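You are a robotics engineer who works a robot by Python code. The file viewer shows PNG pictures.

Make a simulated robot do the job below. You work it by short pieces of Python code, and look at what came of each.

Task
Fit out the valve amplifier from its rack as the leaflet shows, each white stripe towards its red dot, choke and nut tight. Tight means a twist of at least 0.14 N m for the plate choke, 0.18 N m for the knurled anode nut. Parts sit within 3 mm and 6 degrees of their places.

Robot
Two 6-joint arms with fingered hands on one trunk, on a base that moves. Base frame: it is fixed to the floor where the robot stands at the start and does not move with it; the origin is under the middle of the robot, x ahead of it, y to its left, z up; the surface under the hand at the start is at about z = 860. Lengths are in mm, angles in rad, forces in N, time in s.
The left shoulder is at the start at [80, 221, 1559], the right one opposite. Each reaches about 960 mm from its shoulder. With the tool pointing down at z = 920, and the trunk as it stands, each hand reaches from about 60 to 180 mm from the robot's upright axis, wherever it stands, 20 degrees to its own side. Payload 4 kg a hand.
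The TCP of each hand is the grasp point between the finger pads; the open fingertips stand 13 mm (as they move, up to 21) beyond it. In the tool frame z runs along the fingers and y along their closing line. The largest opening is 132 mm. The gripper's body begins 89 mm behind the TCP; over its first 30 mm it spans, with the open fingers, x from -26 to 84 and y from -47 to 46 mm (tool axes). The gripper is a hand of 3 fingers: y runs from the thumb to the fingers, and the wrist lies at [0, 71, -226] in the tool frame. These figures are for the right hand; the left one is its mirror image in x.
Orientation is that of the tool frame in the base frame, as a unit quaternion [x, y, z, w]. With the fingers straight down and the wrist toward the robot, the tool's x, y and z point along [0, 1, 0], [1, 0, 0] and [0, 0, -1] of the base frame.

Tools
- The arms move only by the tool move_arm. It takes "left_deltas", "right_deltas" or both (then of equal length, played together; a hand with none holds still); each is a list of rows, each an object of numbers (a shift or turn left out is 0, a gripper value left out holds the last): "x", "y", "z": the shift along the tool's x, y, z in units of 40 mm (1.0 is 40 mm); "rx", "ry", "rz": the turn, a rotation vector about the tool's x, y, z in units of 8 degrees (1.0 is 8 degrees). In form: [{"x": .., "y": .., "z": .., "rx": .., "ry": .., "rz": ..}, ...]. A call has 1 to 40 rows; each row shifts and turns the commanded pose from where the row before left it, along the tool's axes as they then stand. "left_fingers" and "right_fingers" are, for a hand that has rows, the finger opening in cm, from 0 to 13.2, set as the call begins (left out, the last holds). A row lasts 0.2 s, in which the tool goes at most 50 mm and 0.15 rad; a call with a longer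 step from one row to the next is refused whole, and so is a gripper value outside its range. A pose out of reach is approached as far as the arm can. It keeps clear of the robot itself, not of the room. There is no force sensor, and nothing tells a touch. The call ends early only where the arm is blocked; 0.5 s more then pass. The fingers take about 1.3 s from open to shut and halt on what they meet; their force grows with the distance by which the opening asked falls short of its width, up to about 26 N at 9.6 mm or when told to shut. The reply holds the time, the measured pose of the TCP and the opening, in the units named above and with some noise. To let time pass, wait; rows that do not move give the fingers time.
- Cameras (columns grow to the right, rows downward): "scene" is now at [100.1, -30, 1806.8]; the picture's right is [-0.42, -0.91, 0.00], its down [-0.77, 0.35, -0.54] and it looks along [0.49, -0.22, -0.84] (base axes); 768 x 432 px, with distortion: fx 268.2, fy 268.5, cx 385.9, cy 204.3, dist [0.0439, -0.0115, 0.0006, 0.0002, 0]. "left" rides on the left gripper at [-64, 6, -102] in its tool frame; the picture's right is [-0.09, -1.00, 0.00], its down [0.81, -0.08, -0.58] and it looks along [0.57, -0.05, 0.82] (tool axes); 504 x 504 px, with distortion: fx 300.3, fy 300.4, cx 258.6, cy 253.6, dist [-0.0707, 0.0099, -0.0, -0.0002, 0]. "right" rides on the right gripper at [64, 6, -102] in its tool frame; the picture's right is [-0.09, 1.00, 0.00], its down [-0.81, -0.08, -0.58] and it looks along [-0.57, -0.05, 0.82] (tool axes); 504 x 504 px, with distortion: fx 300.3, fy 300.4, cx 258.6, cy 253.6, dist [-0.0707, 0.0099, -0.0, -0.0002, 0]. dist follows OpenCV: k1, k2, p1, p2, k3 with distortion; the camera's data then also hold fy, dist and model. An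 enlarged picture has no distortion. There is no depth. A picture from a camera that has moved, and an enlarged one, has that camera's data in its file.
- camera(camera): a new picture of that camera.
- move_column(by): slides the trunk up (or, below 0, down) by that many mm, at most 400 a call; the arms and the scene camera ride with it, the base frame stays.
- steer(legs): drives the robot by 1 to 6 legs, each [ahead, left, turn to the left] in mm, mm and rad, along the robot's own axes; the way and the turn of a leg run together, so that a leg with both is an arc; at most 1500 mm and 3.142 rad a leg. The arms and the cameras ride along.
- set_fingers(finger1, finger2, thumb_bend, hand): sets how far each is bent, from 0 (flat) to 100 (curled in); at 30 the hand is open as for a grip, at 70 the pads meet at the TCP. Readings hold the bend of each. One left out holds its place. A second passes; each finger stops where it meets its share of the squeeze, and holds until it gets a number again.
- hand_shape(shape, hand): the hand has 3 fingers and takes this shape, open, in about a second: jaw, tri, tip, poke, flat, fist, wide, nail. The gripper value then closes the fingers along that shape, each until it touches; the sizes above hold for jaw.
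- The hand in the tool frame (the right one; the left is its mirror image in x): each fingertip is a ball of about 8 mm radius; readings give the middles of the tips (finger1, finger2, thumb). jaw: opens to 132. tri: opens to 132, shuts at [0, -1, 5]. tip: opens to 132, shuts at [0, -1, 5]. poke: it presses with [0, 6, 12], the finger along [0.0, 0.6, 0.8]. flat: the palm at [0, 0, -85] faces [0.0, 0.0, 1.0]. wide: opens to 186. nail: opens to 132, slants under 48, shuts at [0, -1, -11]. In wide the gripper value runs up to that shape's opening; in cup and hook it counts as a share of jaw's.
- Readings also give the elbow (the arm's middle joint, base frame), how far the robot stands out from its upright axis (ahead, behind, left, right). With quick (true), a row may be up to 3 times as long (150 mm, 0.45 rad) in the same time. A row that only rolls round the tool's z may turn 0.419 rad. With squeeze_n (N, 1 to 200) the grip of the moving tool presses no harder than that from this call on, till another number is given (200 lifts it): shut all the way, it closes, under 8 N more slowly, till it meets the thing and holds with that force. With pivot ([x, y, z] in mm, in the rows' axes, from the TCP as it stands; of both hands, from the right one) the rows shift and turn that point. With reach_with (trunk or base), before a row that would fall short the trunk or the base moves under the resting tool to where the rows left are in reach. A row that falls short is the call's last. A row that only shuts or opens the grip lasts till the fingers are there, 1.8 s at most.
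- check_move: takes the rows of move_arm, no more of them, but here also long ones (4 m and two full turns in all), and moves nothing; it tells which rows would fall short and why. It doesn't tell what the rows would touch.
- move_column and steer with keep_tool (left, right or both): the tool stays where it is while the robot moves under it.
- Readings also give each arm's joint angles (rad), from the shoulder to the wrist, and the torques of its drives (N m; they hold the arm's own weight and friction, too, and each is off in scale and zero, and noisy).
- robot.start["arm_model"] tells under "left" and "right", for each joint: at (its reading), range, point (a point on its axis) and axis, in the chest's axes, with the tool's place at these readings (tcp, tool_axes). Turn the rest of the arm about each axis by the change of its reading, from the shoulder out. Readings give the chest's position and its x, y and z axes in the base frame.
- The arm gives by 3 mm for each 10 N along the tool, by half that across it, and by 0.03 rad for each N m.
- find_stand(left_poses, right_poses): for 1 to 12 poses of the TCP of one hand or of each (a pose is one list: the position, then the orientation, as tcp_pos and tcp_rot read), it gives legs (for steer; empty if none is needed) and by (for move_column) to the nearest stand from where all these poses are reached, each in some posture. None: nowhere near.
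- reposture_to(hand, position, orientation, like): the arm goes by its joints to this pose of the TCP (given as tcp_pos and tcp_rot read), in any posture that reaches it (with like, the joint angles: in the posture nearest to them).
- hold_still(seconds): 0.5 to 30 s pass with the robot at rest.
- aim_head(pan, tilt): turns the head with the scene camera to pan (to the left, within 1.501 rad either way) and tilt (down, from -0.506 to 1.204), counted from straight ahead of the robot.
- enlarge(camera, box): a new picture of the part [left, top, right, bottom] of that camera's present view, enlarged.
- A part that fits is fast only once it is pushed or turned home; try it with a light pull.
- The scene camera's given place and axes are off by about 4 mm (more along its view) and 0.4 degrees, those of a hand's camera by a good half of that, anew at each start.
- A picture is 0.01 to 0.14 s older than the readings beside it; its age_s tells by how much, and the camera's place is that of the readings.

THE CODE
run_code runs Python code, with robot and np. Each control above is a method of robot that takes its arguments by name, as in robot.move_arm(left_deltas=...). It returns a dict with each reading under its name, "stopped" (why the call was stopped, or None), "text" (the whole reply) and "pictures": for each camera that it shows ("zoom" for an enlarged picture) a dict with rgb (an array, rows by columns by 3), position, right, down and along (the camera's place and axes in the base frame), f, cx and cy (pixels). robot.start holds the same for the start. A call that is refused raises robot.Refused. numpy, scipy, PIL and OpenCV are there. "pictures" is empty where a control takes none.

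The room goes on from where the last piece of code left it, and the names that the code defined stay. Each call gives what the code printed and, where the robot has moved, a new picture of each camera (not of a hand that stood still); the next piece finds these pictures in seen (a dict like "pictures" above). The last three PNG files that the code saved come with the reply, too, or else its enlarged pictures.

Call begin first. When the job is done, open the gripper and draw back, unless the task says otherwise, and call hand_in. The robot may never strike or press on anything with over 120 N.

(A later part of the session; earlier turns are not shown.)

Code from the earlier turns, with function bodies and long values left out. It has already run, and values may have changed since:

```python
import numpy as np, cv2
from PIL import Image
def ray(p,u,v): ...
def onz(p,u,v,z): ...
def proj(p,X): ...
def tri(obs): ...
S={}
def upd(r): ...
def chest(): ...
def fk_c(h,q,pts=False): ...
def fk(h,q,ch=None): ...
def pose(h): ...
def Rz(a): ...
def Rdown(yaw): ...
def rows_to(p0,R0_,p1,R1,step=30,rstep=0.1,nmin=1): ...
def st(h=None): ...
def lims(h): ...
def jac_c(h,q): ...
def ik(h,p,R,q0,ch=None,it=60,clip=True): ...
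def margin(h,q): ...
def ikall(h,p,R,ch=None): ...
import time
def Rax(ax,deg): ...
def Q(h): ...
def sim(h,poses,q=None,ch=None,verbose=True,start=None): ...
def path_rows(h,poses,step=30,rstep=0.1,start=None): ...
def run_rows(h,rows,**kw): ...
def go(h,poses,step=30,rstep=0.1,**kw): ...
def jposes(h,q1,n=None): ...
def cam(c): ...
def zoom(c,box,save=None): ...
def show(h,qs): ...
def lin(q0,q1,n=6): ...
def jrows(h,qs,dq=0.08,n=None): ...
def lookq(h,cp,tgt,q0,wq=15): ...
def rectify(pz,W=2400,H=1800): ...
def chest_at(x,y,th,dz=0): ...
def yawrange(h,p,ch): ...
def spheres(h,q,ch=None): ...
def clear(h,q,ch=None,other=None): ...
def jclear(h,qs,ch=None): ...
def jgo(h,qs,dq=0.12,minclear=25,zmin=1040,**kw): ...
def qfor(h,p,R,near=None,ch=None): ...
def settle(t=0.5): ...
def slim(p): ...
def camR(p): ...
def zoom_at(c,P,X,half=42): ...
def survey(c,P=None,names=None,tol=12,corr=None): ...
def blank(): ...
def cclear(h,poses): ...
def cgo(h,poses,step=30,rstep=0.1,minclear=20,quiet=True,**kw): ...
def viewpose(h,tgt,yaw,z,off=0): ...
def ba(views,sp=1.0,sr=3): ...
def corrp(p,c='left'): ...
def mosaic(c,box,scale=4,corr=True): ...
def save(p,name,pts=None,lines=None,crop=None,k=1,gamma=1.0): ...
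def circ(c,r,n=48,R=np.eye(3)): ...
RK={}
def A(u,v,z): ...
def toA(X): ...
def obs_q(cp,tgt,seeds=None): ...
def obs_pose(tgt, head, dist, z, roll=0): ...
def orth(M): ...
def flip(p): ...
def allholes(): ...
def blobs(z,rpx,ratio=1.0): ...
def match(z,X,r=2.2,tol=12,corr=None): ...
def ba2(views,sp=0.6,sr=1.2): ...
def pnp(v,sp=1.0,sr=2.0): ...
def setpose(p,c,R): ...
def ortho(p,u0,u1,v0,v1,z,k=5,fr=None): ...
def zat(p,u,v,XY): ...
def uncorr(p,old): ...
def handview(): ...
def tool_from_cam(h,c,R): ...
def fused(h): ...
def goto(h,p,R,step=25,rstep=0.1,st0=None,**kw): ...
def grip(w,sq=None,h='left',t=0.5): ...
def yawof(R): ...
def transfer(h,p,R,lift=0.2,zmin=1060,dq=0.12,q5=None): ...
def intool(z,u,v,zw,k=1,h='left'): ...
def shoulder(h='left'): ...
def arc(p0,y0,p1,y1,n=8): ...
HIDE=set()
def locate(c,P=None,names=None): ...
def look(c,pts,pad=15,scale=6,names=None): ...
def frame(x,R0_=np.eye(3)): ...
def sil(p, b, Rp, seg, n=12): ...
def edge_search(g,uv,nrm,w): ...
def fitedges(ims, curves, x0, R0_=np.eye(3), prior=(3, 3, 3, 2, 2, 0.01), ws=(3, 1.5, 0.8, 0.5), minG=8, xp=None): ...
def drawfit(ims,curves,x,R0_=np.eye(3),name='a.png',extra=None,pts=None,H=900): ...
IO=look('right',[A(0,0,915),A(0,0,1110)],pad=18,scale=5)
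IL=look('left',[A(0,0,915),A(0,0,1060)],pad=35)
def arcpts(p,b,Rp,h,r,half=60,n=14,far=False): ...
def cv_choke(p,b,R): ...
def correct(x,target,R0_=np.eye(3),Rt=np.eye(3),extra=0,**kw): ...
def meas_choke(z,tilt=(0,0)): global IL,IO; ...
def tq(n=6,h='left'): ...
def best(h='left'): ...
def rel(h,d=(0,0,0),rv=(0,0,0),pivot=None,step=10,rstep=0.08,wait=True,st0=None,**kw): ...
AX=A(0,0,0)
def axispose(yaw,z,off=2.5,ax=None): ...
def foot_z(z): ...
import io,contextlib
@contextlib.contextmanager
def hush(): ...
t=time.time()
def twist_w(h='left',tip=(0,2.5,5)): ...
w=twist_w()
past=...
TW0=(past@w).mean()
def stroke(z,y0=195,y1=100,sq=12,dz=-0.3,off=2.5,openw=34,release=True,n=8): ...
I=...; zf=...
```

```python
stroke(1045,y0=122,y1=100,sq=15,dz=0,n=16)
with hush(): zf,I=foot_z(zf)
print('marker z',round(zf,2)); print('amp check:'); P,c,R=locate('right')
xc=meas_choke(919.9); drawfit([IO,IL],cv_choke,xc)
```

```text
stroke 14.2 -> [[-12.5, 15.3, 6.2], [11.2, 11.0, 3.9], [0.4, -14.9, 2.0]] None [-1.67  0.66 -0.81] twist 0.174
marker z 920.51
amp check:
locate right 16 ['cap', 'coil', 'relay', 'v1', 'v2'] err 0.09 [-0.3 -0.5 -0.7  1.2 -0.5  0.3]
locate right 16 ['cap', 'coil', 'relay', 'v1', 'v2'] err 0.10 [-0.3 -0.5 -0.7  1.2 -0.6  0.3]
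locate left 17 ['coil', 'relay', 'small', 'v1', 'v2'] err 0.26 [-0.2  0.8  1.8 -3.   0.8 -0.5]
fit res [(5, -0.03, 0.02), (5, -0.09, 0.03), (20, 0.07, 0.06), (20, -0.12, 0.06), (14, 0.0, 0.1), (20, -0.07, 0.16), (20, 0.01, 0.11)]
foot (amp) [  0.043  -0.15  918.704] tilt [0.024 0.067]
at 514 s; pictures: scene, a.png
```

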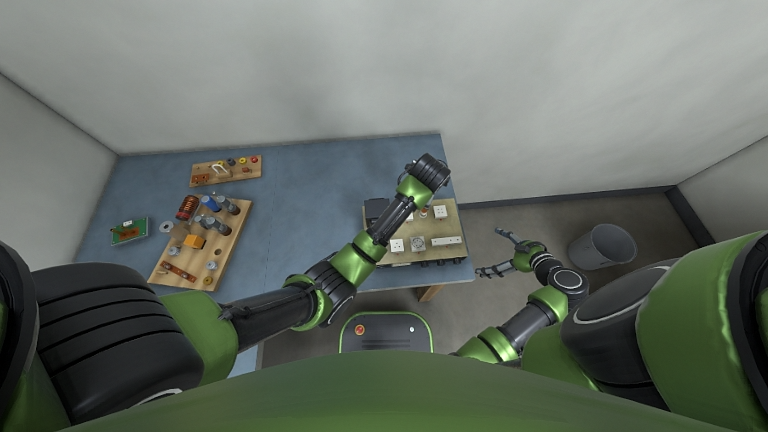

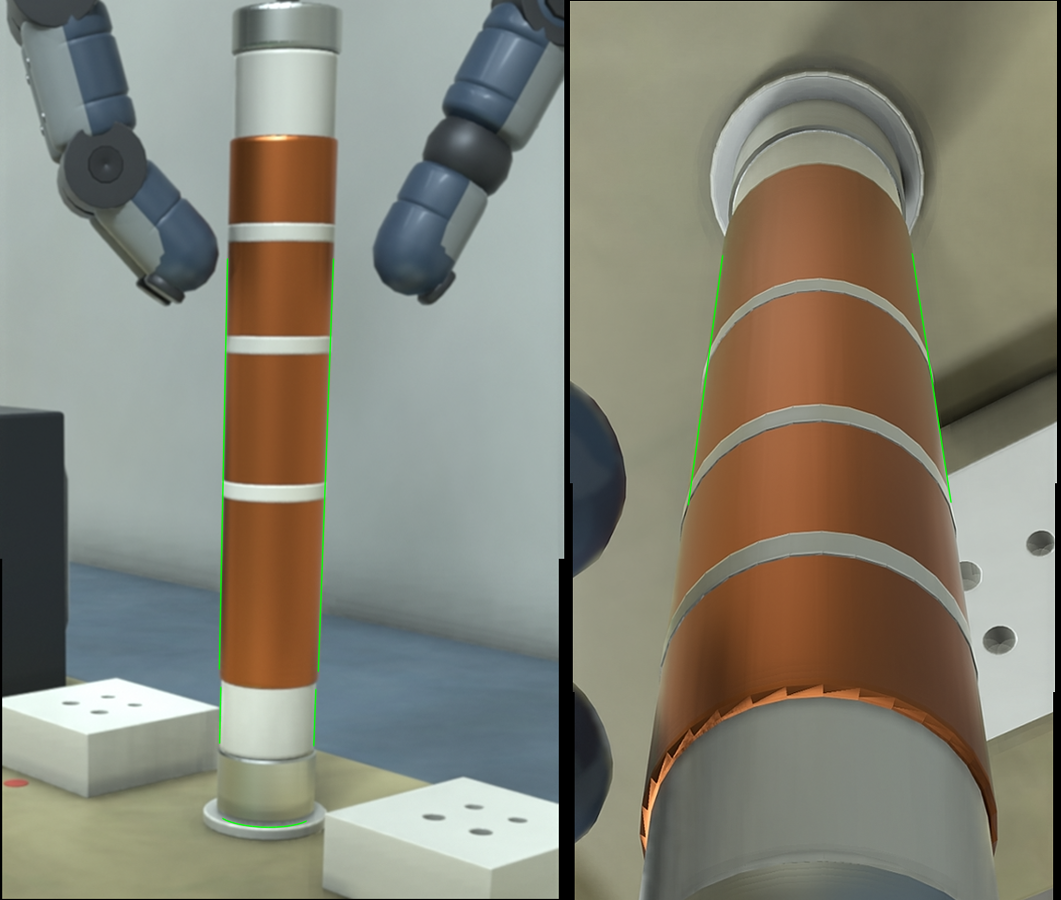

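```python
def facet():
    P,c,R=locate('left'); z=setpose(zoom_at('left',setpose(P,c,R),A(0,0,1068),60),c,R)
    a=np.radians(np.arange(-40,100,0.2)); hs=np.arange(1062,1052,-0.1); aa,hh=np.meshgrid(a,hs)
    m=proj(z,np.c_[AX[0]+10.7*np.cos(aa.ravel()),AX[1]+10.7*np.sin(aa.ravel()),hh.ravel()]).astype(np.float32)
    return cv2.remap(z['rgb'],m[:,0].reshape(aa.shape),m[:,1].reshape(aa.shape),cv2.INTER_CUBIC)
f0=facet()
stroke(1045,y0=150,y1=100,sq=17,dz=0,n=16)
f1=facet()
with hush(): zf,I=foot_z(zf)
print('marker z',round(zf,2)); Image.fromarray(cv2.resize(np.vstack([f0,f1]),None,fx=1.5,fy=1.5)).save('a.png')
```

```text
locate left 17 ['coil', 'relay', 'small', 'v1', 'v2'] err 0.27 [-0.2  0.8  1.8 -3.   0.8 -0.5]
stroke 13.3 -> [[-11.5, 17.2, 5.7], [12.2, 9.0, 4.4], [-0.3, -12.8, 3.9]] None [-1.35  0.03 -0.75] twist 0.175
locate left 17 ['coil', 'relay', 'small', 'v1', 'v2'] err 0.30 [ 0.7  0.8  1.4 -0.5 -1.   0.6]
marker z 920.5
at 533 s; pictures: scene, a.png
```

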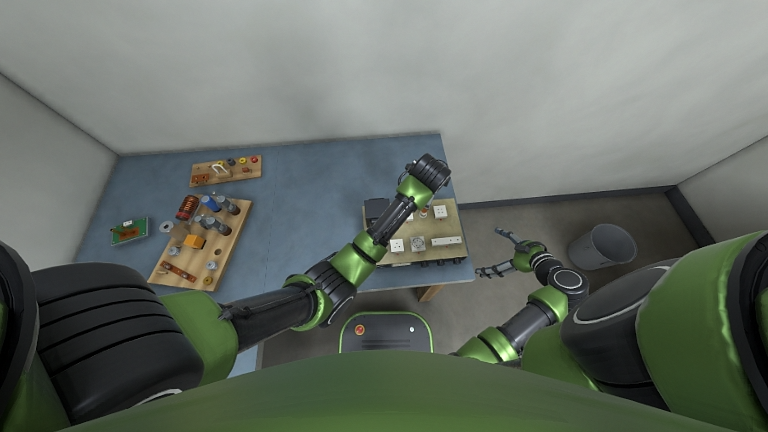

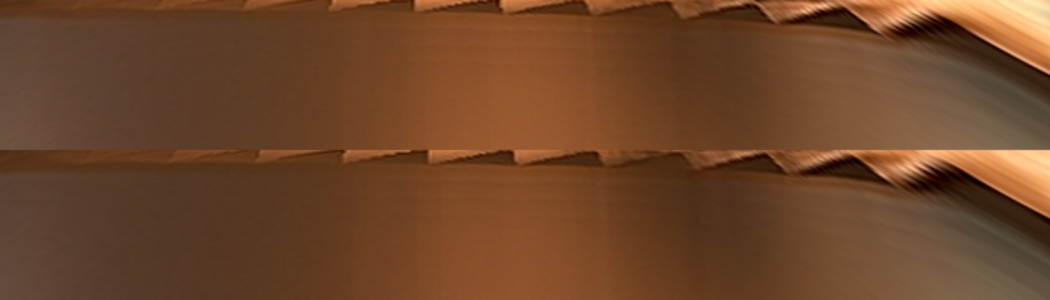

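```python
with hush():
    B=best(); cur=yawof(B[1])%360
    rel('left',[0,0,0],[0,0,140-cur],pivot=np.r_[AX[:2],1045],st0=B,rstep=0.14)
    goto('left',*axispose(140,1045,2.5),st0=best())
    # zero line: same small steps with open fingers
    B=best()
def twnow(): return np.array(S['left_joint torques'][4:])@twist_w()
free=[]
for i in range(5):
    rel('left',[0,0,0],[0,0,-8],pivot=np.r_[AX[:2],1045],wait=False,rstep=0.05); a=[twnow()]
    for k in range(3): settle(); a.append(twnow())
    free.append(np.mean(a))
print(np.round(free,3))
with hush():
    B=best(); cur=yawof(B[1])%360
    rel('left',[0,0,0],[0,0,140-cur],pivot=np.r_[AX[:2],1045],st0=B,rstep=0.14)
    goto('left',*axispose(140,1045,2.5),st0=best())
grip(0,sq=22,t=0.8)
for i in range(5):
    rel('left',[0,0,0],[0,0,-8],pivot=np.r_[AX[:2],1045],wait=False,rstep=0.05); a=[twnow()]
    for k in range(3): settle(); a.append(twnow())
    print(np.round(np.array(a)-free[i],2),round(np.mean(a)-free[i],3),S['left_fingertips'])
grip(34); f2=facet()
with hush(): zf,I=foot_z(zf)
print('marker z',round(zf,2)); Image.fromarray(cv2.resize(np.vstack([f0,f1,f2]),None,fx=1.5,fy=1.5)).save('a.png')
```

```text
[0.047 0.042 0.05  0.03  0.08 ]
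grip 15.2 [[-11.8, 14.9, 5.3], [12.0, 15.0, 5.3], [-0.1, -13.2, 3.0]] [66.0, 66.0, 66.0]
[0.19 0.17 0.1  0.2 ] 0.163 [[-11.6, 13.8, 4.4], [12.6, 13.0, 4.1], [-0.1, -13.2, 3.0]]
[0.39 0.25 0.37 0.33] 0.333 [[-11.6, 13.8, 4.4], [11.6, 12.8, 4.1], [-0.1, -13.2, 3.0]]
[0.27 0.17 0.22 0.23] 0.224 [[-11.9, 14.8, 4.8], [11.6, 11.2, 4.0], [-0.1, -13.2, 3.0]]
[0.46 0.35 0.32 0.3 ] 0.359 [[-11.6, 16.2, 5.4], [11.6, 9.4, 3.3], [-0.1, -13.2, 3.0]]
[0.29 0.28 0.2  0.27] 0.261 [[-11.7, 17.5, 4.6], [11.8, 8.6, 3.6], [-0.1, -13.2, 3.0]]
grip 33.9 [[-11.9, 25.0, 5.6], [11.6, 25.2, 5.7], [-0.5, -26.3, 4.7]] [60.0, 60.0, 60.0]
locate left 17 ['coil', 'relay', 'small', 'v1', 'v2'] err 0.27 [ 0.4  1.4  0.3 -0.5 -0.5 -1.1]
marker z 920.49
at 569 s; pictures: scene, a.png
```

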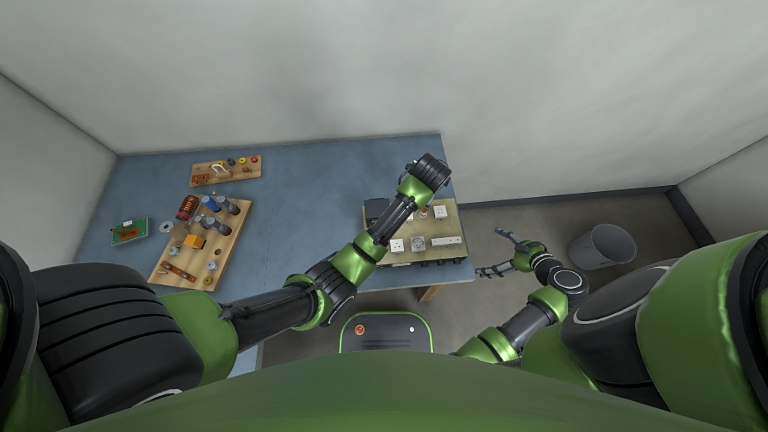

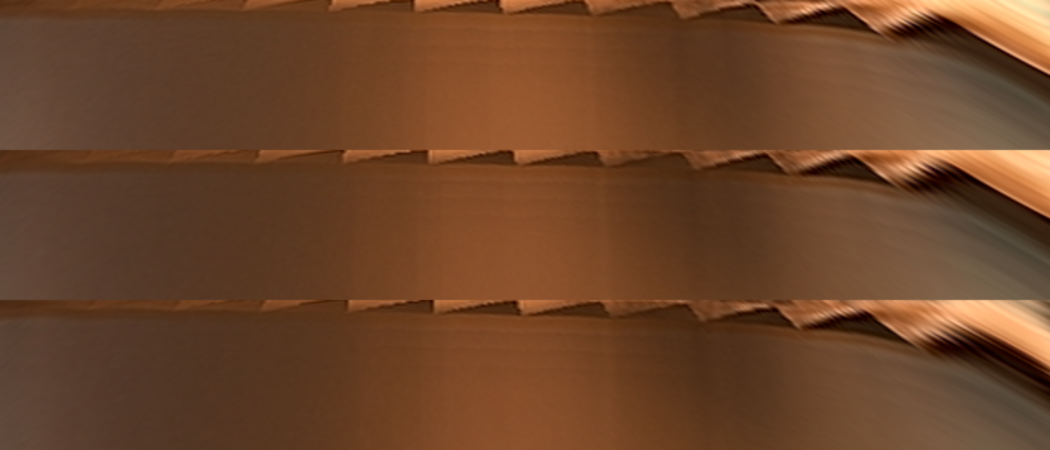

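```python
grip(58)
goto('left',*axispose(120,1170),st0=best())
V1=np.r_[RK['v1tip'][:2],0]; V2=np.r_[RK['v2tip'][:2],0]
RY=np.degrees(np.arctan2(*(RK['b1']-RK['b0'])[[1,0]]))+90; print(RY)
q=qfor('left',V1+[0,0,1090],Rdown(75)); print(q)
qm=(Q('left')+q)/2; qm[3]+=0.2; qm[5]=-1.8; show('left',lin(Q('left'),qm,4)+lin(qm,q,4))
for zz in (995,1030,1060,1090): print(zz,[ (y,qfor('left',V1+[0,0,zz],Rdown(y)) is not None) for y in (45,55,65)])
```

```text
grip 57.5 [[-12.3, 36.5, 5.4], [11.3, 36.4, 4.3], [0.7, -37.7, 3.8]] [53.0, 53.0, 53.0]
locate left 12 ['coil', 'relay', 'v1', 'v2'] err 0.19 [ 0.2  1.4  0.3 -0.5 -0.5 -1.2]
30.11304034027492
[ 0.874  0.416  0.     1.506  0.752 -1.991  1.628]
[-0.78  0.42  0.    1.76 -0.38 -1.58 -2.64] tcp [ 247. -572. 1173.] fing [ 210. -508. 1168.] thumb [ 284. -637. 1168.] elbow [ 246. -209. 1233.] wrist [ 213. -510. 1398.]
[-0.58  0.42  0.    1.78 -0.24 -1.64 -2.1 ] tcp [ 297. -594. 1185.] fing [ 233. -559. 1194.] thumb [ 360. -632. 1166.] elbow [ 284. -209. 1233.] wrist [ 314. -507. 1404.]
[-0.37  0.42  0.    1.8  -0.1  -1.69 -1.57] tcp [ 380. -614. 1214.] fing [ 314. -616. 1247.] thumb [ 443. -618. 1174.] elbow [ 322. -201. 1233.] wrist [ 411. -484. 1409.]
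[-0.16  0.42  0.    1.81  0.04 -1.74 -1.04] tcp [ 494. -607. 1246.] fing [ 453. -636. 1301.] thumb [ 534. -586. 1186.] elbow [ 358. -186. 1233.] wrist [ 501. -441. 1414.]
[ 0.05  0.42  0.    1.83  0.19 -1.8  -0.5 ] tcp [ 621. -557. 1267.] fing [ 620. -591. 1333.] thumb [ 623. -532. 1197.] elbow [ 389. -163. 1233.] wrist [ 580. -381. 1420.]
[ 0.05  0.42  0.    1.83  0.19 -1.8  -0.5 ] tcp [ 621. -557. 1267.] fing [ 620. -591. 1333.] thumb [ 623. -532. 1197.] elbow [ 389. -163. 1233.] wrist [ 580. -381. 1420.]
[ 0.25  0.42  0.    1.75  0.33 -1.85  0.03] tcp [ 734. -465. 1227.] fing [ 775. -483. 1285.] thumb [ 697. -453. 1162.] elbow [ 415. -135. 1233.] wrist [ 658. -317. 1395.]
[ 0.46  0.42  0.    1.67  0.47 -1.9   0.56] tcp [ 800. -340. 1173.] fing [ 862. -325. 1211.] thumb [ 744. -359. 1127.] elbow [ 435. -102. 1233.] wrist [ 721. -235. 1370.]
[ 0.67  0.42  0.    1.59  0.61 -1.94  1.1 ] tcp [ 808. -210. 1122.] fing [ 861. -160. 1134.] thumb [ 759. -263. 1100.] elbow [ 448.  -65. 1233.] wrist [ 765. -140. 1343.]
[ 0.87  0.42  0.    1.51  0.75 -1.99  1.63] tcp [ 768. -103. 1090.] fing [ 787.  -31. 1085.] thumb [ 748. -175. 1085.] elbow [ 452.  -27. 1233.] wrist [ 786.  -35. 1316.]
995 [(45, False), (55, True), (65, True)]
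1030 [(45, False), (55, False), (65, True)]
1060 [(45, False), (55, False), (65, False)]
1090 [(45, False), (55, False), (65, False)]
at 572 s; pictures: scene, left, 1580_zoom.png, 1581_zoom.png, 1582_zoom.png
```

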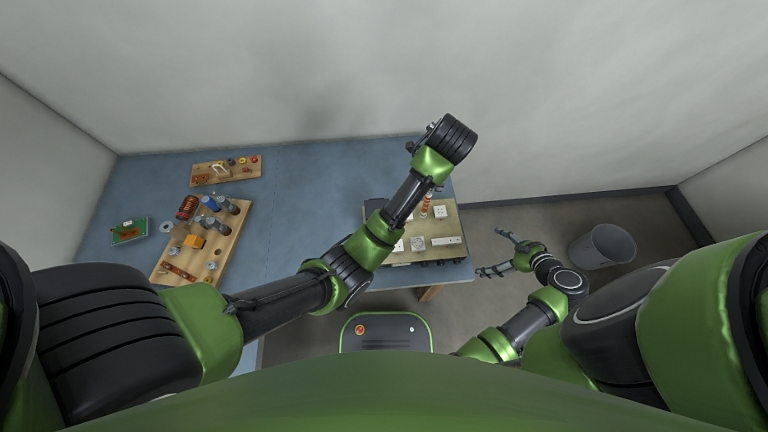

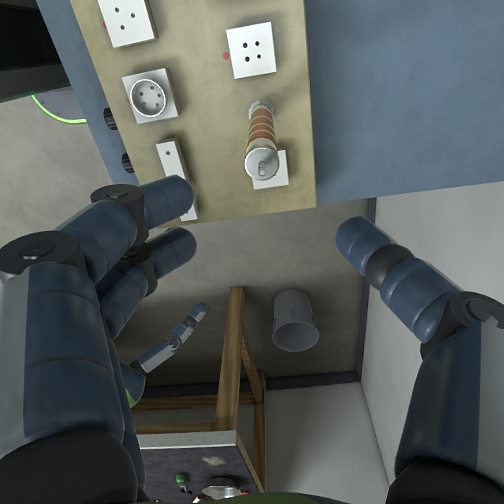

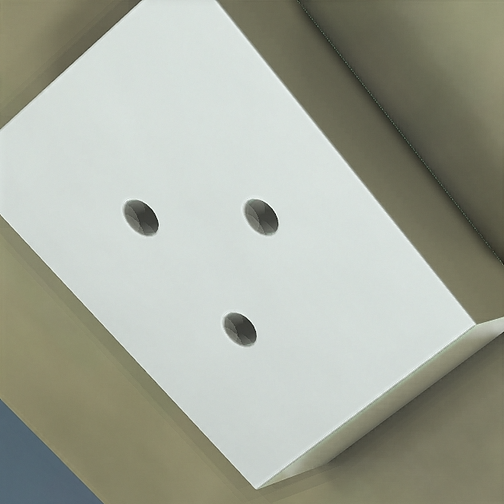

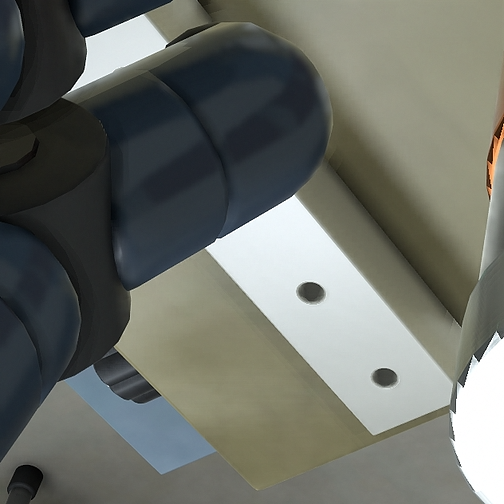

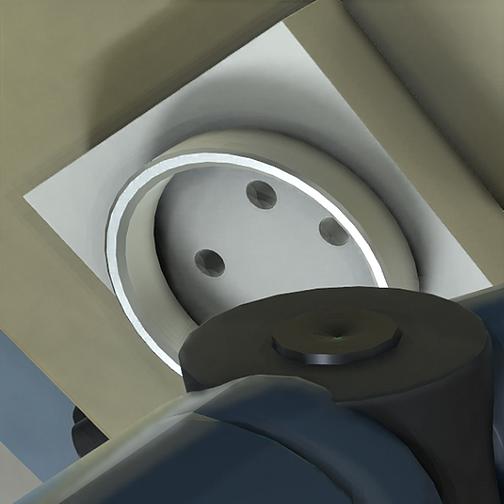

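```python
lib20=r'''
OB={}
HELD=[]
def cyl_d(s,x,y,r,zt):
    dr=np.hypot(s[:,0]-x,s[:,1]-y)-r; dz=s[:,2]-zt
    return np.where((dr>0)&(dz>0),np.hypot(dr,dz),np.maximum(dr,dz))-s[:,3]
def handsph(h,p,R,w=None):
    w=(S[h+'_grip_width'] if w is None else w)/2; sg=1 if h=='right' else -1; L=[((sg*64,6,-104),20),((sg*45,6,-130),25),((0,0,-125),46)]
    ky=56+0.2*(w-10)
    for t in np.linspace(0,1,6):
        y1=(w+8)*(1-t)+ky*t; z1=5*(1-t)-47*t; b=8*np.sin(np.pi*t)
        L+=[((12,y1+b,z1),9.5),((-12,y1+b,z1),9.5),((0,-y1-2*t,z1),9.5+3*t)]
    for t in (0.33,0.66,1): L+=[((sx,sy*(ky*(1-t)+38*t),-47-45*t),11) for sx,sy in((12,1),(-12,1),(0,-1))]
    return np.array([(*(p+R@np.array(v,float)),r) for v,r in L])
_clear0=globals().get('_clear0',clear)
def clear(h,q,ch=None,other=None):
    d=_clear0(h,q,ch,other); p,R,P=fk(h,np.array(q),ch); s=np.vstack([spheres(h,q,ch)[:25],handsph(h,p,R)])
    if h=='left' and len(HELD):
        hs=np.array([(*(p+R@np.array(v[:3],float)),v[3]) for v in HELD]); s=np.vstack([s,hs]); d['heldz']=(hs[:,2]-hs[:,3]).min()
        o=spheres('right',Q('right')); d['arm']=min(d['arm'],(np.linalg.norm(hs[:,None,:3]-o[None,:,:3],axis=2)-hs[:,3:]-o[None,:,3]).min())
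    d['ob']=min([cyl_d(s,*o).min() for o in OB.values()]+[999]); return d
def handclear(p,R,w,skip=()):
    s=handsph('left',np.array(p,float),R,w); d={k:round(float(cyl_d(s,*o).min()),1) for k,o in OB.items() if k not in skip}
    return sorted(d.items(),key=lambda t:t[1])[:3]
def transfer(h,p,R,lift=0.2,zmin=1060,dq=0.12,q5=None,obmin=25):
    q=qfor(h,p,R); assert q is not None
    qm=(Q(h)+q)/2; qm[3]+=lift; qm[5]=q5 or max(qm[5]-lift,-1.9)
    c=jclear(h,[qm,q]); assert c['ob']>obmin,c
    jgo(h,[qm,q],zmin=zmin,dq=dq); settle(); goto(h,p,R)
'''
open('lib20.py','w').write(lib20); exec(lib20)
OB.update(choke=(*AX[:2],11,1101),trafo=(*A(-163,10,0)[:2],60,1010),rv1=(*V1[:2],26,1027),rv2=(*V2[:2],26,1027),rsmall=(*RK['smallmica'][:2],15,965),recap=(*RK['ecap'][:2],18,958),rcan=(*RK['can'][:2],20,973),rrelay=(801,-18,24,935),rcoil1=(907,-55,25,945),rcoil2=(934,-100,25,945))
transfer('left',V1+[0,0,1085],Rdown(80),q5=-1.8); st('left')
P=cam('left'); M=mosaic('left',[170,90,350,300],5)
prof=[(884.2,16),(906,16),(955,26),(985,18),(1000,18),(1026.4,4.5)]
save(M,'a.png',lines=[circ(V1+[0,0,z_],r_) for z_,r_ in prof])
```

```text
clear {'leaf': 115, 'wall': 96, 'z': 1063, 'arm': 157, 'ob': 45}
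left p [ 766.6 -102.7 1085.4] y [ 0.173  0.985 -0.004] z [-0.002 -0.004 -1.   ] w 57.4 q [0.881, 0.391, 0.0, 1.543, 0.756, -1.946, 1.695]
base [46.4, -99.1, -0.897] chest [47.4, -100.3, 1558.7] t 584.1 stopped None
at 584 s; pictures: scene, left, a.png
```

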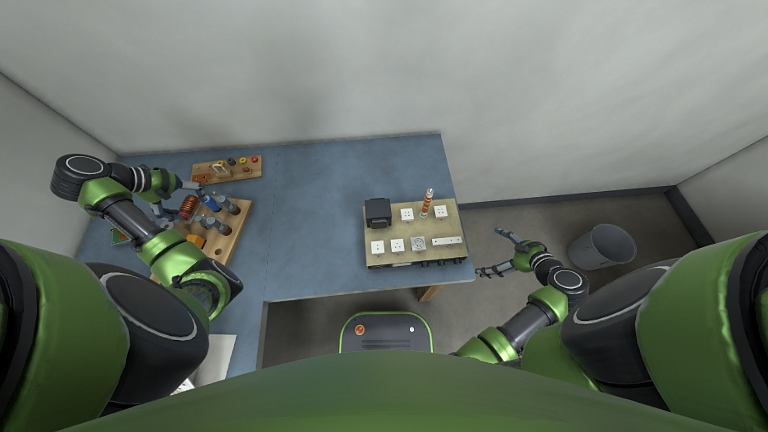

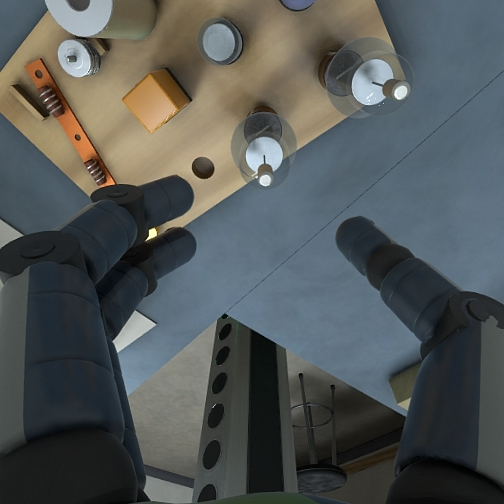

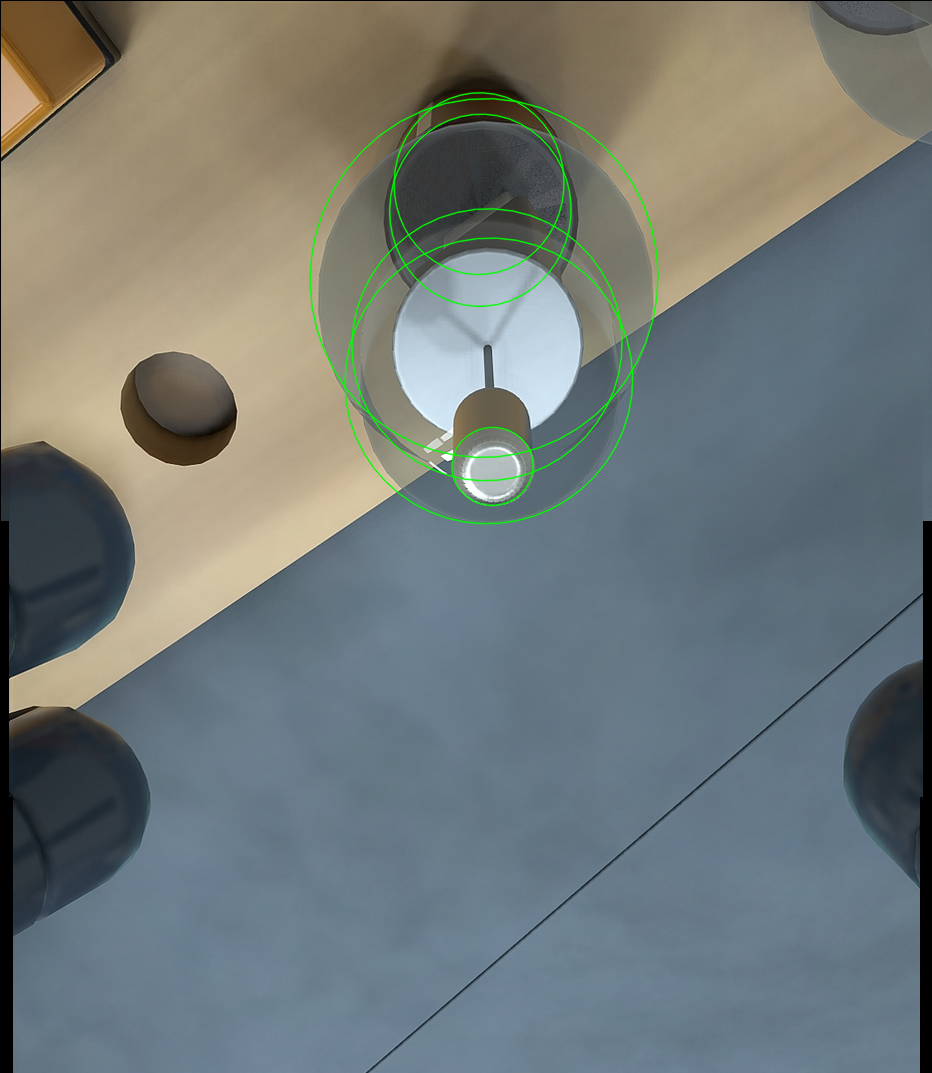

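```python
P,c,R=locate('right'); z=flip(setpose(zoom_at('right',setpose(P,c,R),V2+[0,0,960],42),c,R))
save(z,'a.png',k=2,pts=[V2+[0,0,z_] for z_ in range(880,1040,10)]+[V2+[0,0,1000]+[-0.45*s,0.89*s,0] for s in (-20,-10,10,20)])
```

```text
locate right 16 ['cap', 'coil', 'relay', 'v1', 'v2'] err 0.10 [-1.2  0.3  0.2 -0.6 -0.1  2.1]
at 584 s; pictures: a.png
```

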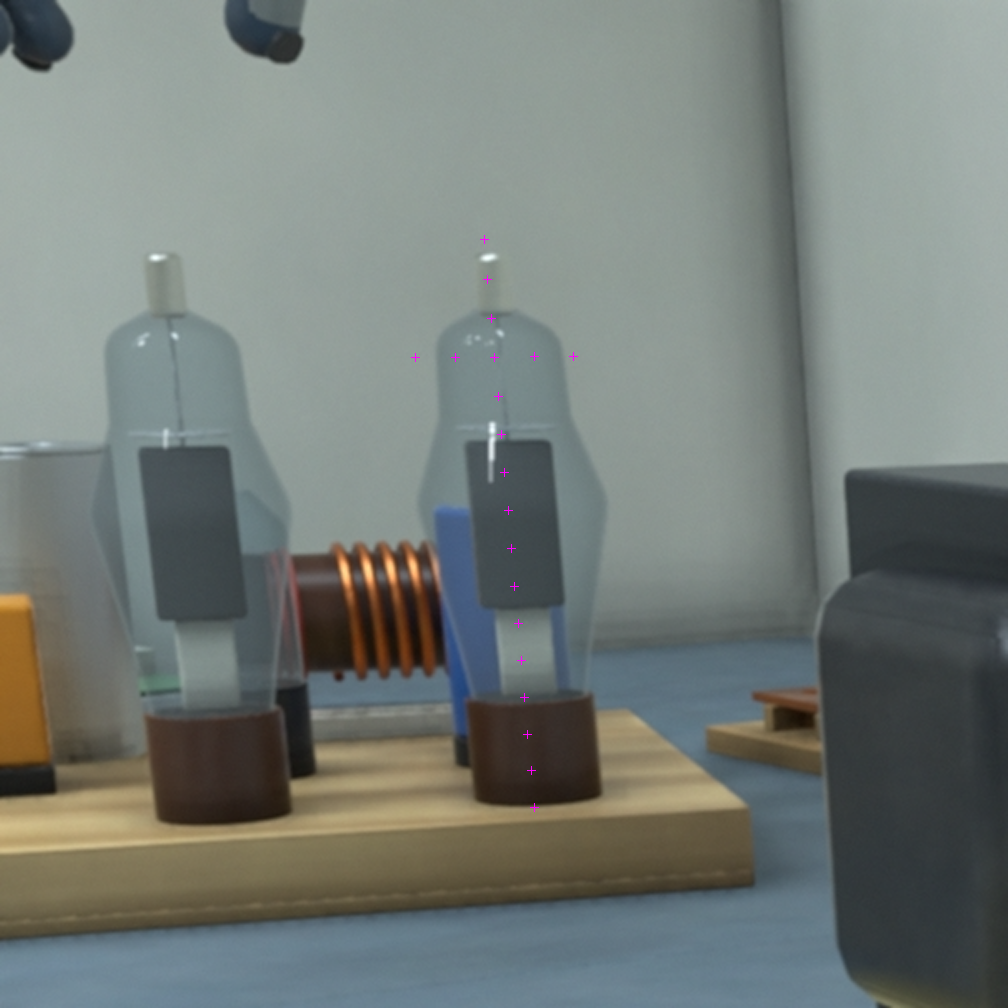

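```python
def pickpose(X,yaw,z,off): 
    R=Rdown(yaw); return np.r_[X[:2],z]-off*R[:,1],R
print(handclear(*pickpose(V1,68,997,1.5),56,skip=['rv1']))
goto('left',*pickpose(V1,72,1045,1.5)); goto('left',*pickpose(V1,68,997,1.5),step=15)
P=cam('left'); z=corrp(zoom_at('left',P,V1+[0,0,1000],110))
save(z,'a.png',k=2,lines=[circ(V1+[0,0,982],12.5),circ(V1+[0,0,1026.4],3.2)])
```

```text
[('rv2', 25.3), ('rsmall', 30.4), ('rrelay', 56.7)]
at 587 s; pictures: scene, left, a.png
```

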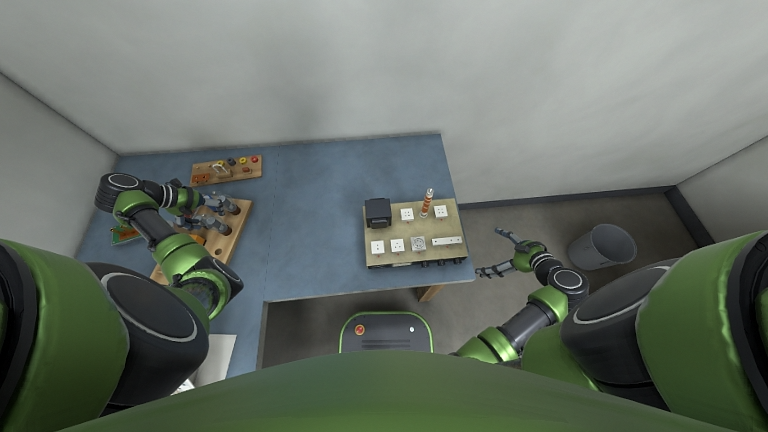

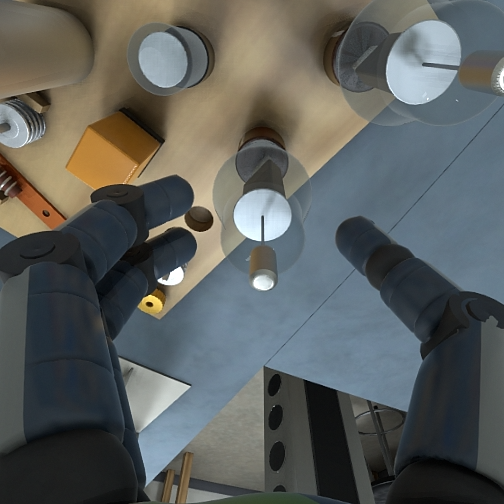

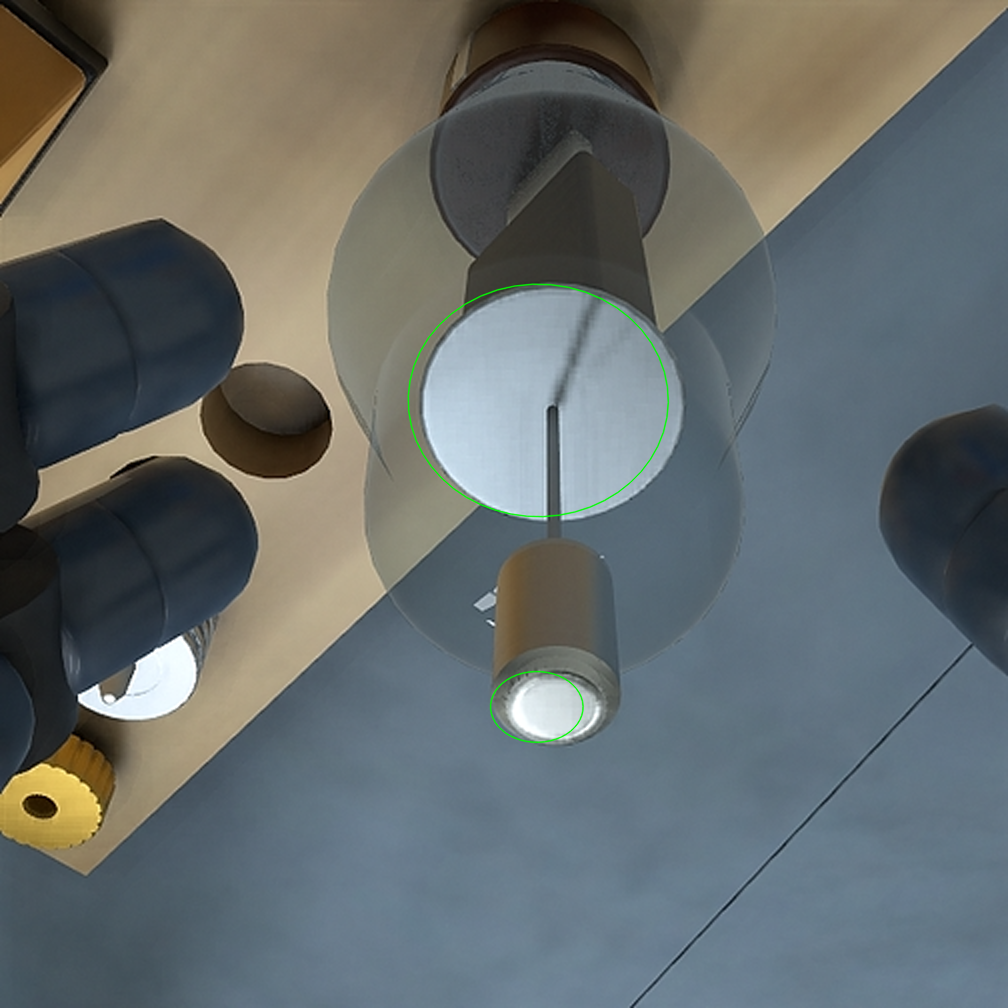

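```python
o=intool(z,553,404,982,2); print(o,intool(z,555,709,1026.4,2))
d=pose('left')[1]@np.array([o[0],o[1]-1.3,0])
if np.linalg.norm(d)>0.8: rel('left',d)
grip(40); grip(0,sq=5,t=1.0); grip(0,sq=18,t=0.5)
YG=yawof(fused('left')[1]); print('yaw at grip',YG)
rel('left',[0,0,20],step=4); print(S['left_fingertips'],pose('left')[0])
P=cam('left'); z=corrp(zoom_at('left',P,pose('left')[0],125)); save(z,'a.png',k=1.5)
P,c,R=locate('right'); z2=flip(setpose(zoom_at('right',setpose(P,c,R),V1+[0,0,960],42),c,R)); save(z2,'b.png',k=1.5)
```

```text
[-0.673  1.517 14.814] [ -0.312   1.707 -29.586]
grip 38.6 [[-12.1, 29.0, 5.1], [12.2, 28.0, 4.9], [-0.2, -29.3, 5.4]] [58.0, 58.0, 58.0]
grip 24.0 [[-12.3, 20.8, 4.8], [12.1, 20.6, 5.1], [0.1, -20.8, 3.7]] [62.0, 62.0, 63.0]
grip 24.8 [[-12.3, 20.8, 4.8], [11.9, 20.3, 4.4], [0.1, -19.0, 3.3]] [62.0, 63.0, 63.0]
yaw at grip 67.68549541282567
[[-12.3, 20.8, 4.8], [11.9, 20.3, 4.4], [0.1, -19.0, 3.3]] [ 766.7 -104.2 1017.5]
locate right 16 ['cap', 'coil', 'relay', 'v1', 'v2'] err 0.10 [-1.2  0.3  0.2 -0.5 -0.   2.3]
at 595 s; pictures: scene, left, a.png, b.png
```

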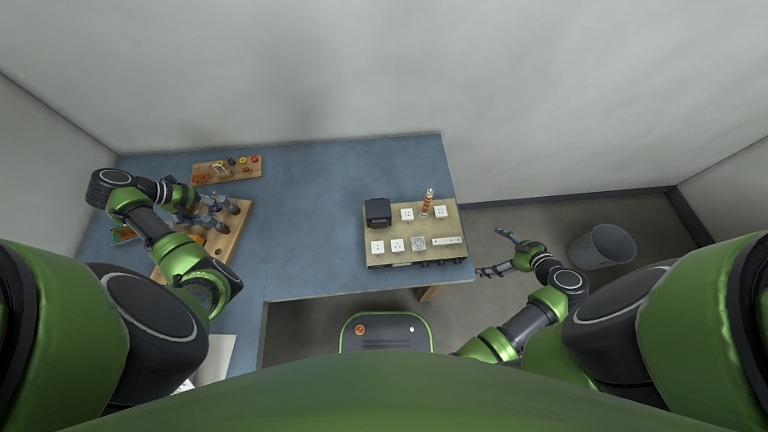

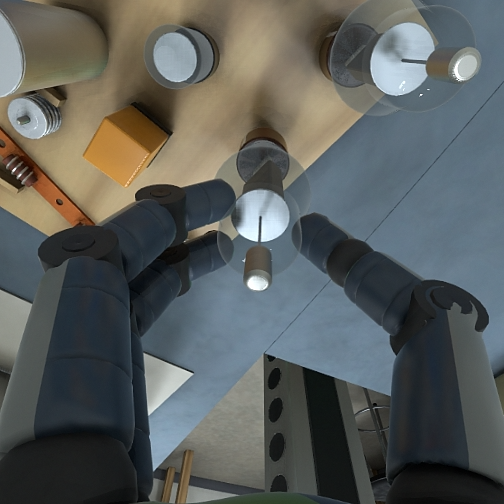

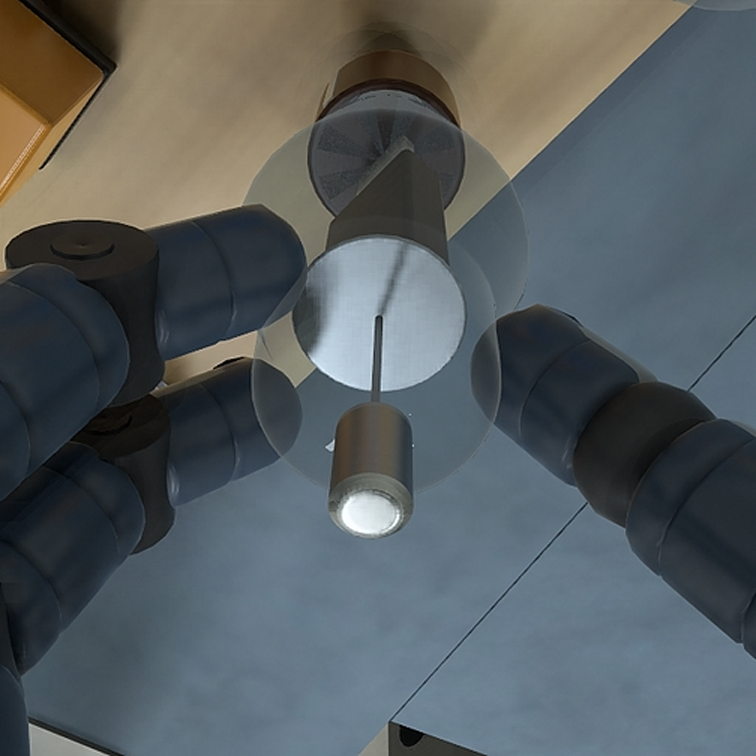

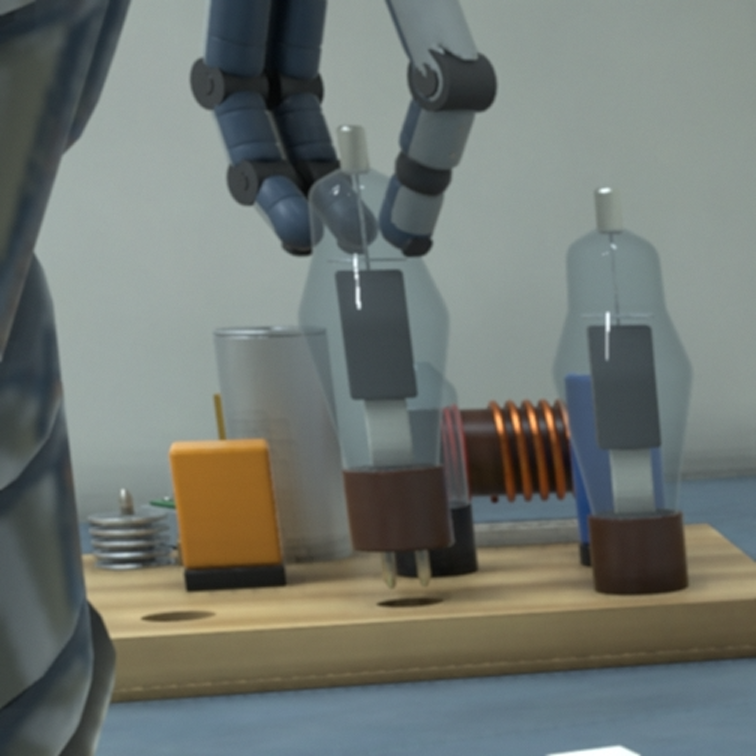

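```python
del OB['rv1']; HELD[:]=[(0,1,35,26),(0,1,70,22),(0,1,106,20)]
W=[(V1+[-10,0,1060],Rdown(78)),(V1+[-50,-10,1130],Rdown(100))]
print(cclear('left',W)); cgo('left',W); settle()
pT,RT=A(-60,-85,1120),Rdown(150)
q=qfor('left',pT,RT); qm=(Q('left')+q)/2; qm[3]+=0.15; qm[5]=-1.92; print(jclear('left',[qm,q])); show('left',lin(Q('left'),qm,4)+lin(qm,q,4))
```

```text
{'leaf': 109, 'wall': 321, 'z': 1038, 'arm': 295, 'heldz': 934, 'ob': 33, 'err': np.float64(0.0), 'margin': 0.09}
{'leaf': 111, 'wall': 170, 'z': 1098, 'arm': 132, 'heldz': 994, 'ob': -3}
[ 0.85  0.25  0.    1.88  0.72 -1.87  2.1 ] tcp [ 717. -111. 1131.] fing [ 704.  -38. 1125.] thumb [ 730. -185. 1126.] elbow [ 396.  -27. 1205.] wrist [ 705.  -41. 1356.]
[ 0.63  0.24  0.    1.93  0.54 -1.88  1.57] tcp [ 745. -181. 1143.] fing [ 772. -113. 1154.] thumb [ 721. -249. 1122.] elbow [ 390.  -55. 1204.] wrist [ 683. -134. 1366.]
[ 0.41  0.24  0.    1.97  0.37 -1.89  1.04] tcp [ 744. -278. 1172.] fing [ 796. -238. 1206.] thumb [ 698. -320. 1130.] elbow [ 378.  -80. 1204.] wrist [ 642. -218. 1376.]
[ 0.2   0.23  0.    2.01  0.19 -1.91  0.51] tcp [ 697. -386. 1203.] fing [ 749. -385. 1257.] thumb [ 653. -391. 1143.] elbow [ 361. -101. 1203.] wrist [ 584. -289. 1386.]
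[-0.02  0.23  0.    2.05  0.02 -1.92 -0.02] tcp [ 606. -477. 1223.] fing [ 630. -510. 1285.] thumb [ 587. -450. 1156.] elbow [ 340. -118. 1202.] wrist [ 513. -345. 1396.]
[-0.02  0.23  0.    2.05  0.02 -1.92 -0.02] tcp [ 606. -477. 1223.] fing [ 630. -510. 1285.] thumb [ 587. -450. 1156.] elbow [ 340. -118. 1202.] wrist [ 513. -345. 1396.]
[-0.24  0.22  0.    2.01 -0.16 -1.89 -0.55] tcp [ 492. -536. 1201.] fing [ 476. -583. 1255.] thumb [ 510. -495. 1140.] elbow [ 317. -130. 1202.] wrist [ 439. -395. 1384.]
[-0.46  0.22  0.    1.98 -0.33 -1.87 -1.08] tcp [ 377. -547. 1168.] fing [ 322. -583. 1203.] thumb [ 431. -517. 1125.] elbow [ 292. -136. 1201.] wrist [ 355. -429. 1371.]
[-0.68  0.21  0.    1.95 -0.51 -1.84 -1.61] tcp [ 286. -518. 1136.] fing [ 213. -520. 1147.] thumb [ 358. -519. 1114.] elbow [ 266. -137. 1200.] wrist [ 264. -443. 1359.]
[-0.9   0.21  0.    1.91 -0.68 -1.81 -2.14] tcp [ 233. -471. 1120.] fing [ 169. -434. 1115.] thumb [ 298. -509. 1115.] elbow [ 241. -132. 1200.] wrist [ 171. -436. 1346.]
at 597 s; pictures: scene, left
```

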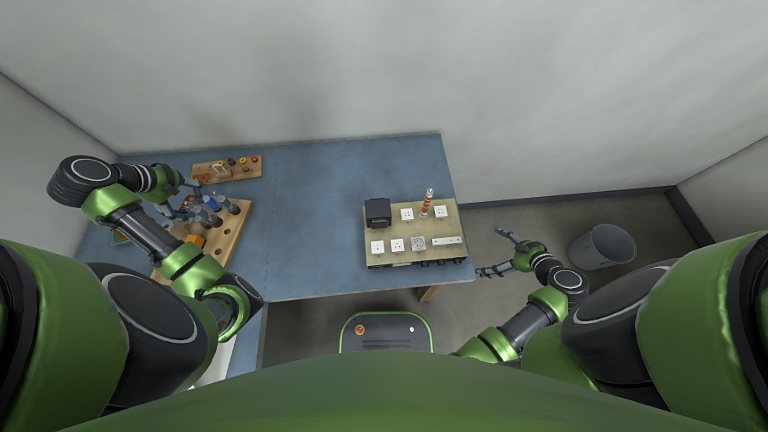

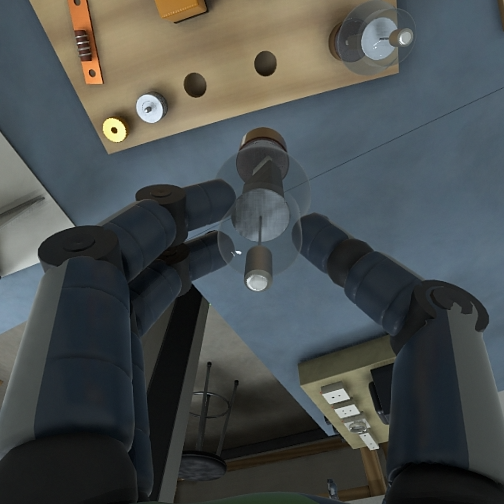

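```python
lib21=r'''
PF=np.array([590,-230,1150.])
def flipwrist(y_to,p=None):
    p=PF if p is None else p; q=qfor('left',p,Rdown(y_to)); assert q is not None
    qm=(Q('left')+q)/2; qm[5]=-1.92; qm[3]+=0.05
    c=jclear('left',[qm,q]); assert c['ob']>25,c
    jgo('left',[qm,q],zmin=1040,dq=0.13); settle()
def safe(W,obmin=15,**kw):
    c=cclear('left',W); print(c); assert c['ob']>obmin and c['err']<1 and min(c['leaf'],c['wall'],c['arm'])>20,c
    p0=fused('left'); run_rows('left',path_rows('left',W,kw.pop('step',30),kw.pop('rstep',0.1),start=p0),**kw); settle()
'''
open('lib21.py','w').write(lib21); exec(lib21)
safe([(np.array([680,-100,1150.]),Rdown(100)),(PF,Rdown(85))])
flipwrist(212)
YA=YG+(133.59-RY); print(YA)
safe([(np.array([400,-320,1150.]),Rdown(180)),(A(-60,-110,1130),Rdown(150)),(A(-60,-60,1085),Rdown(165)),(A(-60,0,1070)-1.5*Rdown(YA)[:,1],Rdown(YA))]); st('left')
HIDE.clear()
IO=look('right',[A(-60,0,925),A(-60,0,1100)],pad=25,scale=5); IL=look('left',[A(-60,0,925),A(-60,0,1100)],pad=45,scale=5)
drawfit([IO,IL],lambda p,b,R:[],np.zeros(6),pts=[A(-60,0,z) for z in range(930,1120,10)],H=1100)
```

```text
{'leaf': 109, 'wall': 353, 'z': 1123, 'arm': 256, 'heldz': 1024, 'ob': 102, 'err': np.float64(0.0), 'margin': 0.06}
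clear {'leaf': 154, 'wall': 238, 'z': 1122, 'arm': 244, 'heldz': 1024, 'ob': 70}
171.16245507255076
{'leaf': 183, 'wall': 342, 'z': 1048, 'arm': 122, 'heldz': 944, 'ob': 15, 'err': np.float64(0.0), 'margin': 0.03}
Traceback (most recent call last):
  File "code75", line 17, in <module>
    safe([(np.array([400,-320,1150.]),Rdown(180)),(A(-60,-110,1130),Rdown(150)),(A(-60,-60,1085),Rdown(165)),(A(-60,0,1070)-1.5*Rdown(YA)[:,1],Rdown(YA))]); st('left')
    ~~~~^^^^^^^^^^^^^^^^^^^^^^^^^^^^^^^^^^^^^^^^^^^^^^^^^^^^^^^^^^^^^^^^^^^^^^^^^^^^^^^^^^^^^^^^^^^^^^^^^^^^^^^^^^^^^^^^^^^^^^^^^^^^^^^^^^^^^^^^^^^^^^^^^^^
AssertionError: {'leaf': 183, 'wall': 342, 'z': 1048, 'arm': 122, 'heldz': 944, 'ob': 15, 'err': np.float64(0.0), 'margin': 0.03}
at 608 s; pictures: scene, left
```

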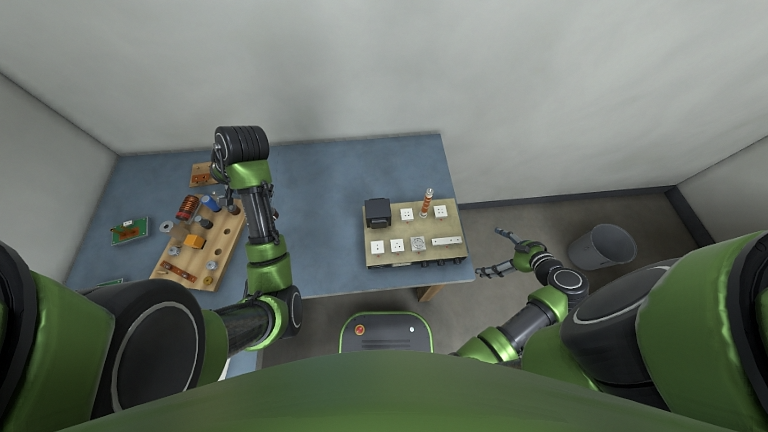

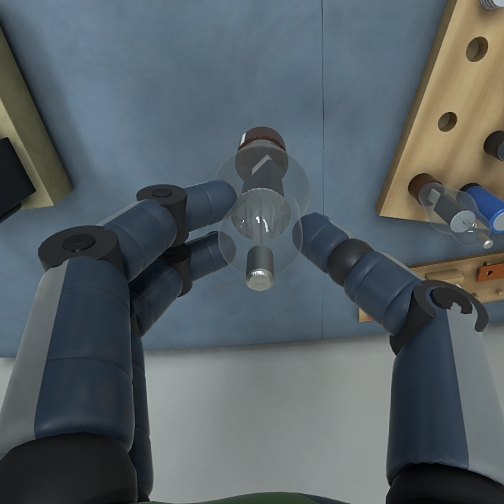

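```python
safe([(np.array([400,-320,1150.]),Rdown(176)),(A(-60,-110,1130),Rdown(150)),(A(-60,-60,1085),Rdown(165))],obmin=12)
safe([(A(-60,0,1070)-1.5*Rdown(YA)[:,1],Rdown(YA))],obmin=12,step=15); st('left')
IO=look('right',[A(-60,0,925),A(-60,0,1100)],pad=25,scale=5); IL=look('left',[A(-60,0,925),A(-60,0,1100)],pad=45,scale=5)
drawfit([IO,IL],lambda p,b,R:[],np.zeros(6),pts=[A(-60,0,z) for z in range(930,1120,10)],H=1100)
```

```text
{'leaf': 183, 'wall': 379, 'z': 1063, 'arm': 122, 'heldz': 959, 'ob': 33, 'err': np.float64(0.0), 'margin': 0.06}
{'leaf': 303, 'wall': 342, 'z': 1048, 'arm': 151, 'heldz': 944, 'ob': 15, 'err': np.float64(0.0), 'margin': 0.2}
left p [ 289.7 -533.2 1069.7] y [-0.988  0.155  0.004] z [-0.004 -0.001 -1.   ] w 25.0 q [-0.766, 0.349, 0.0, 1.562, -0.712, -1.789, -1.838]
base [46.4, -99.1, -0.897] chest [46.3, -102.3, 1558.8] t 615.2 stopped None
locate right 15 ['cap', 'coil', 'relay', 'v1', 'v2'] err 0.15 [-0.4  0.6  0.5  0.9  0.3 -0.1]
locate left 2 ['coil'] err 0.03 [ 0.2  1.1  0.1  0.6  0.1 -0.5]
at 615 s; pictures: scene, left, a.png
```

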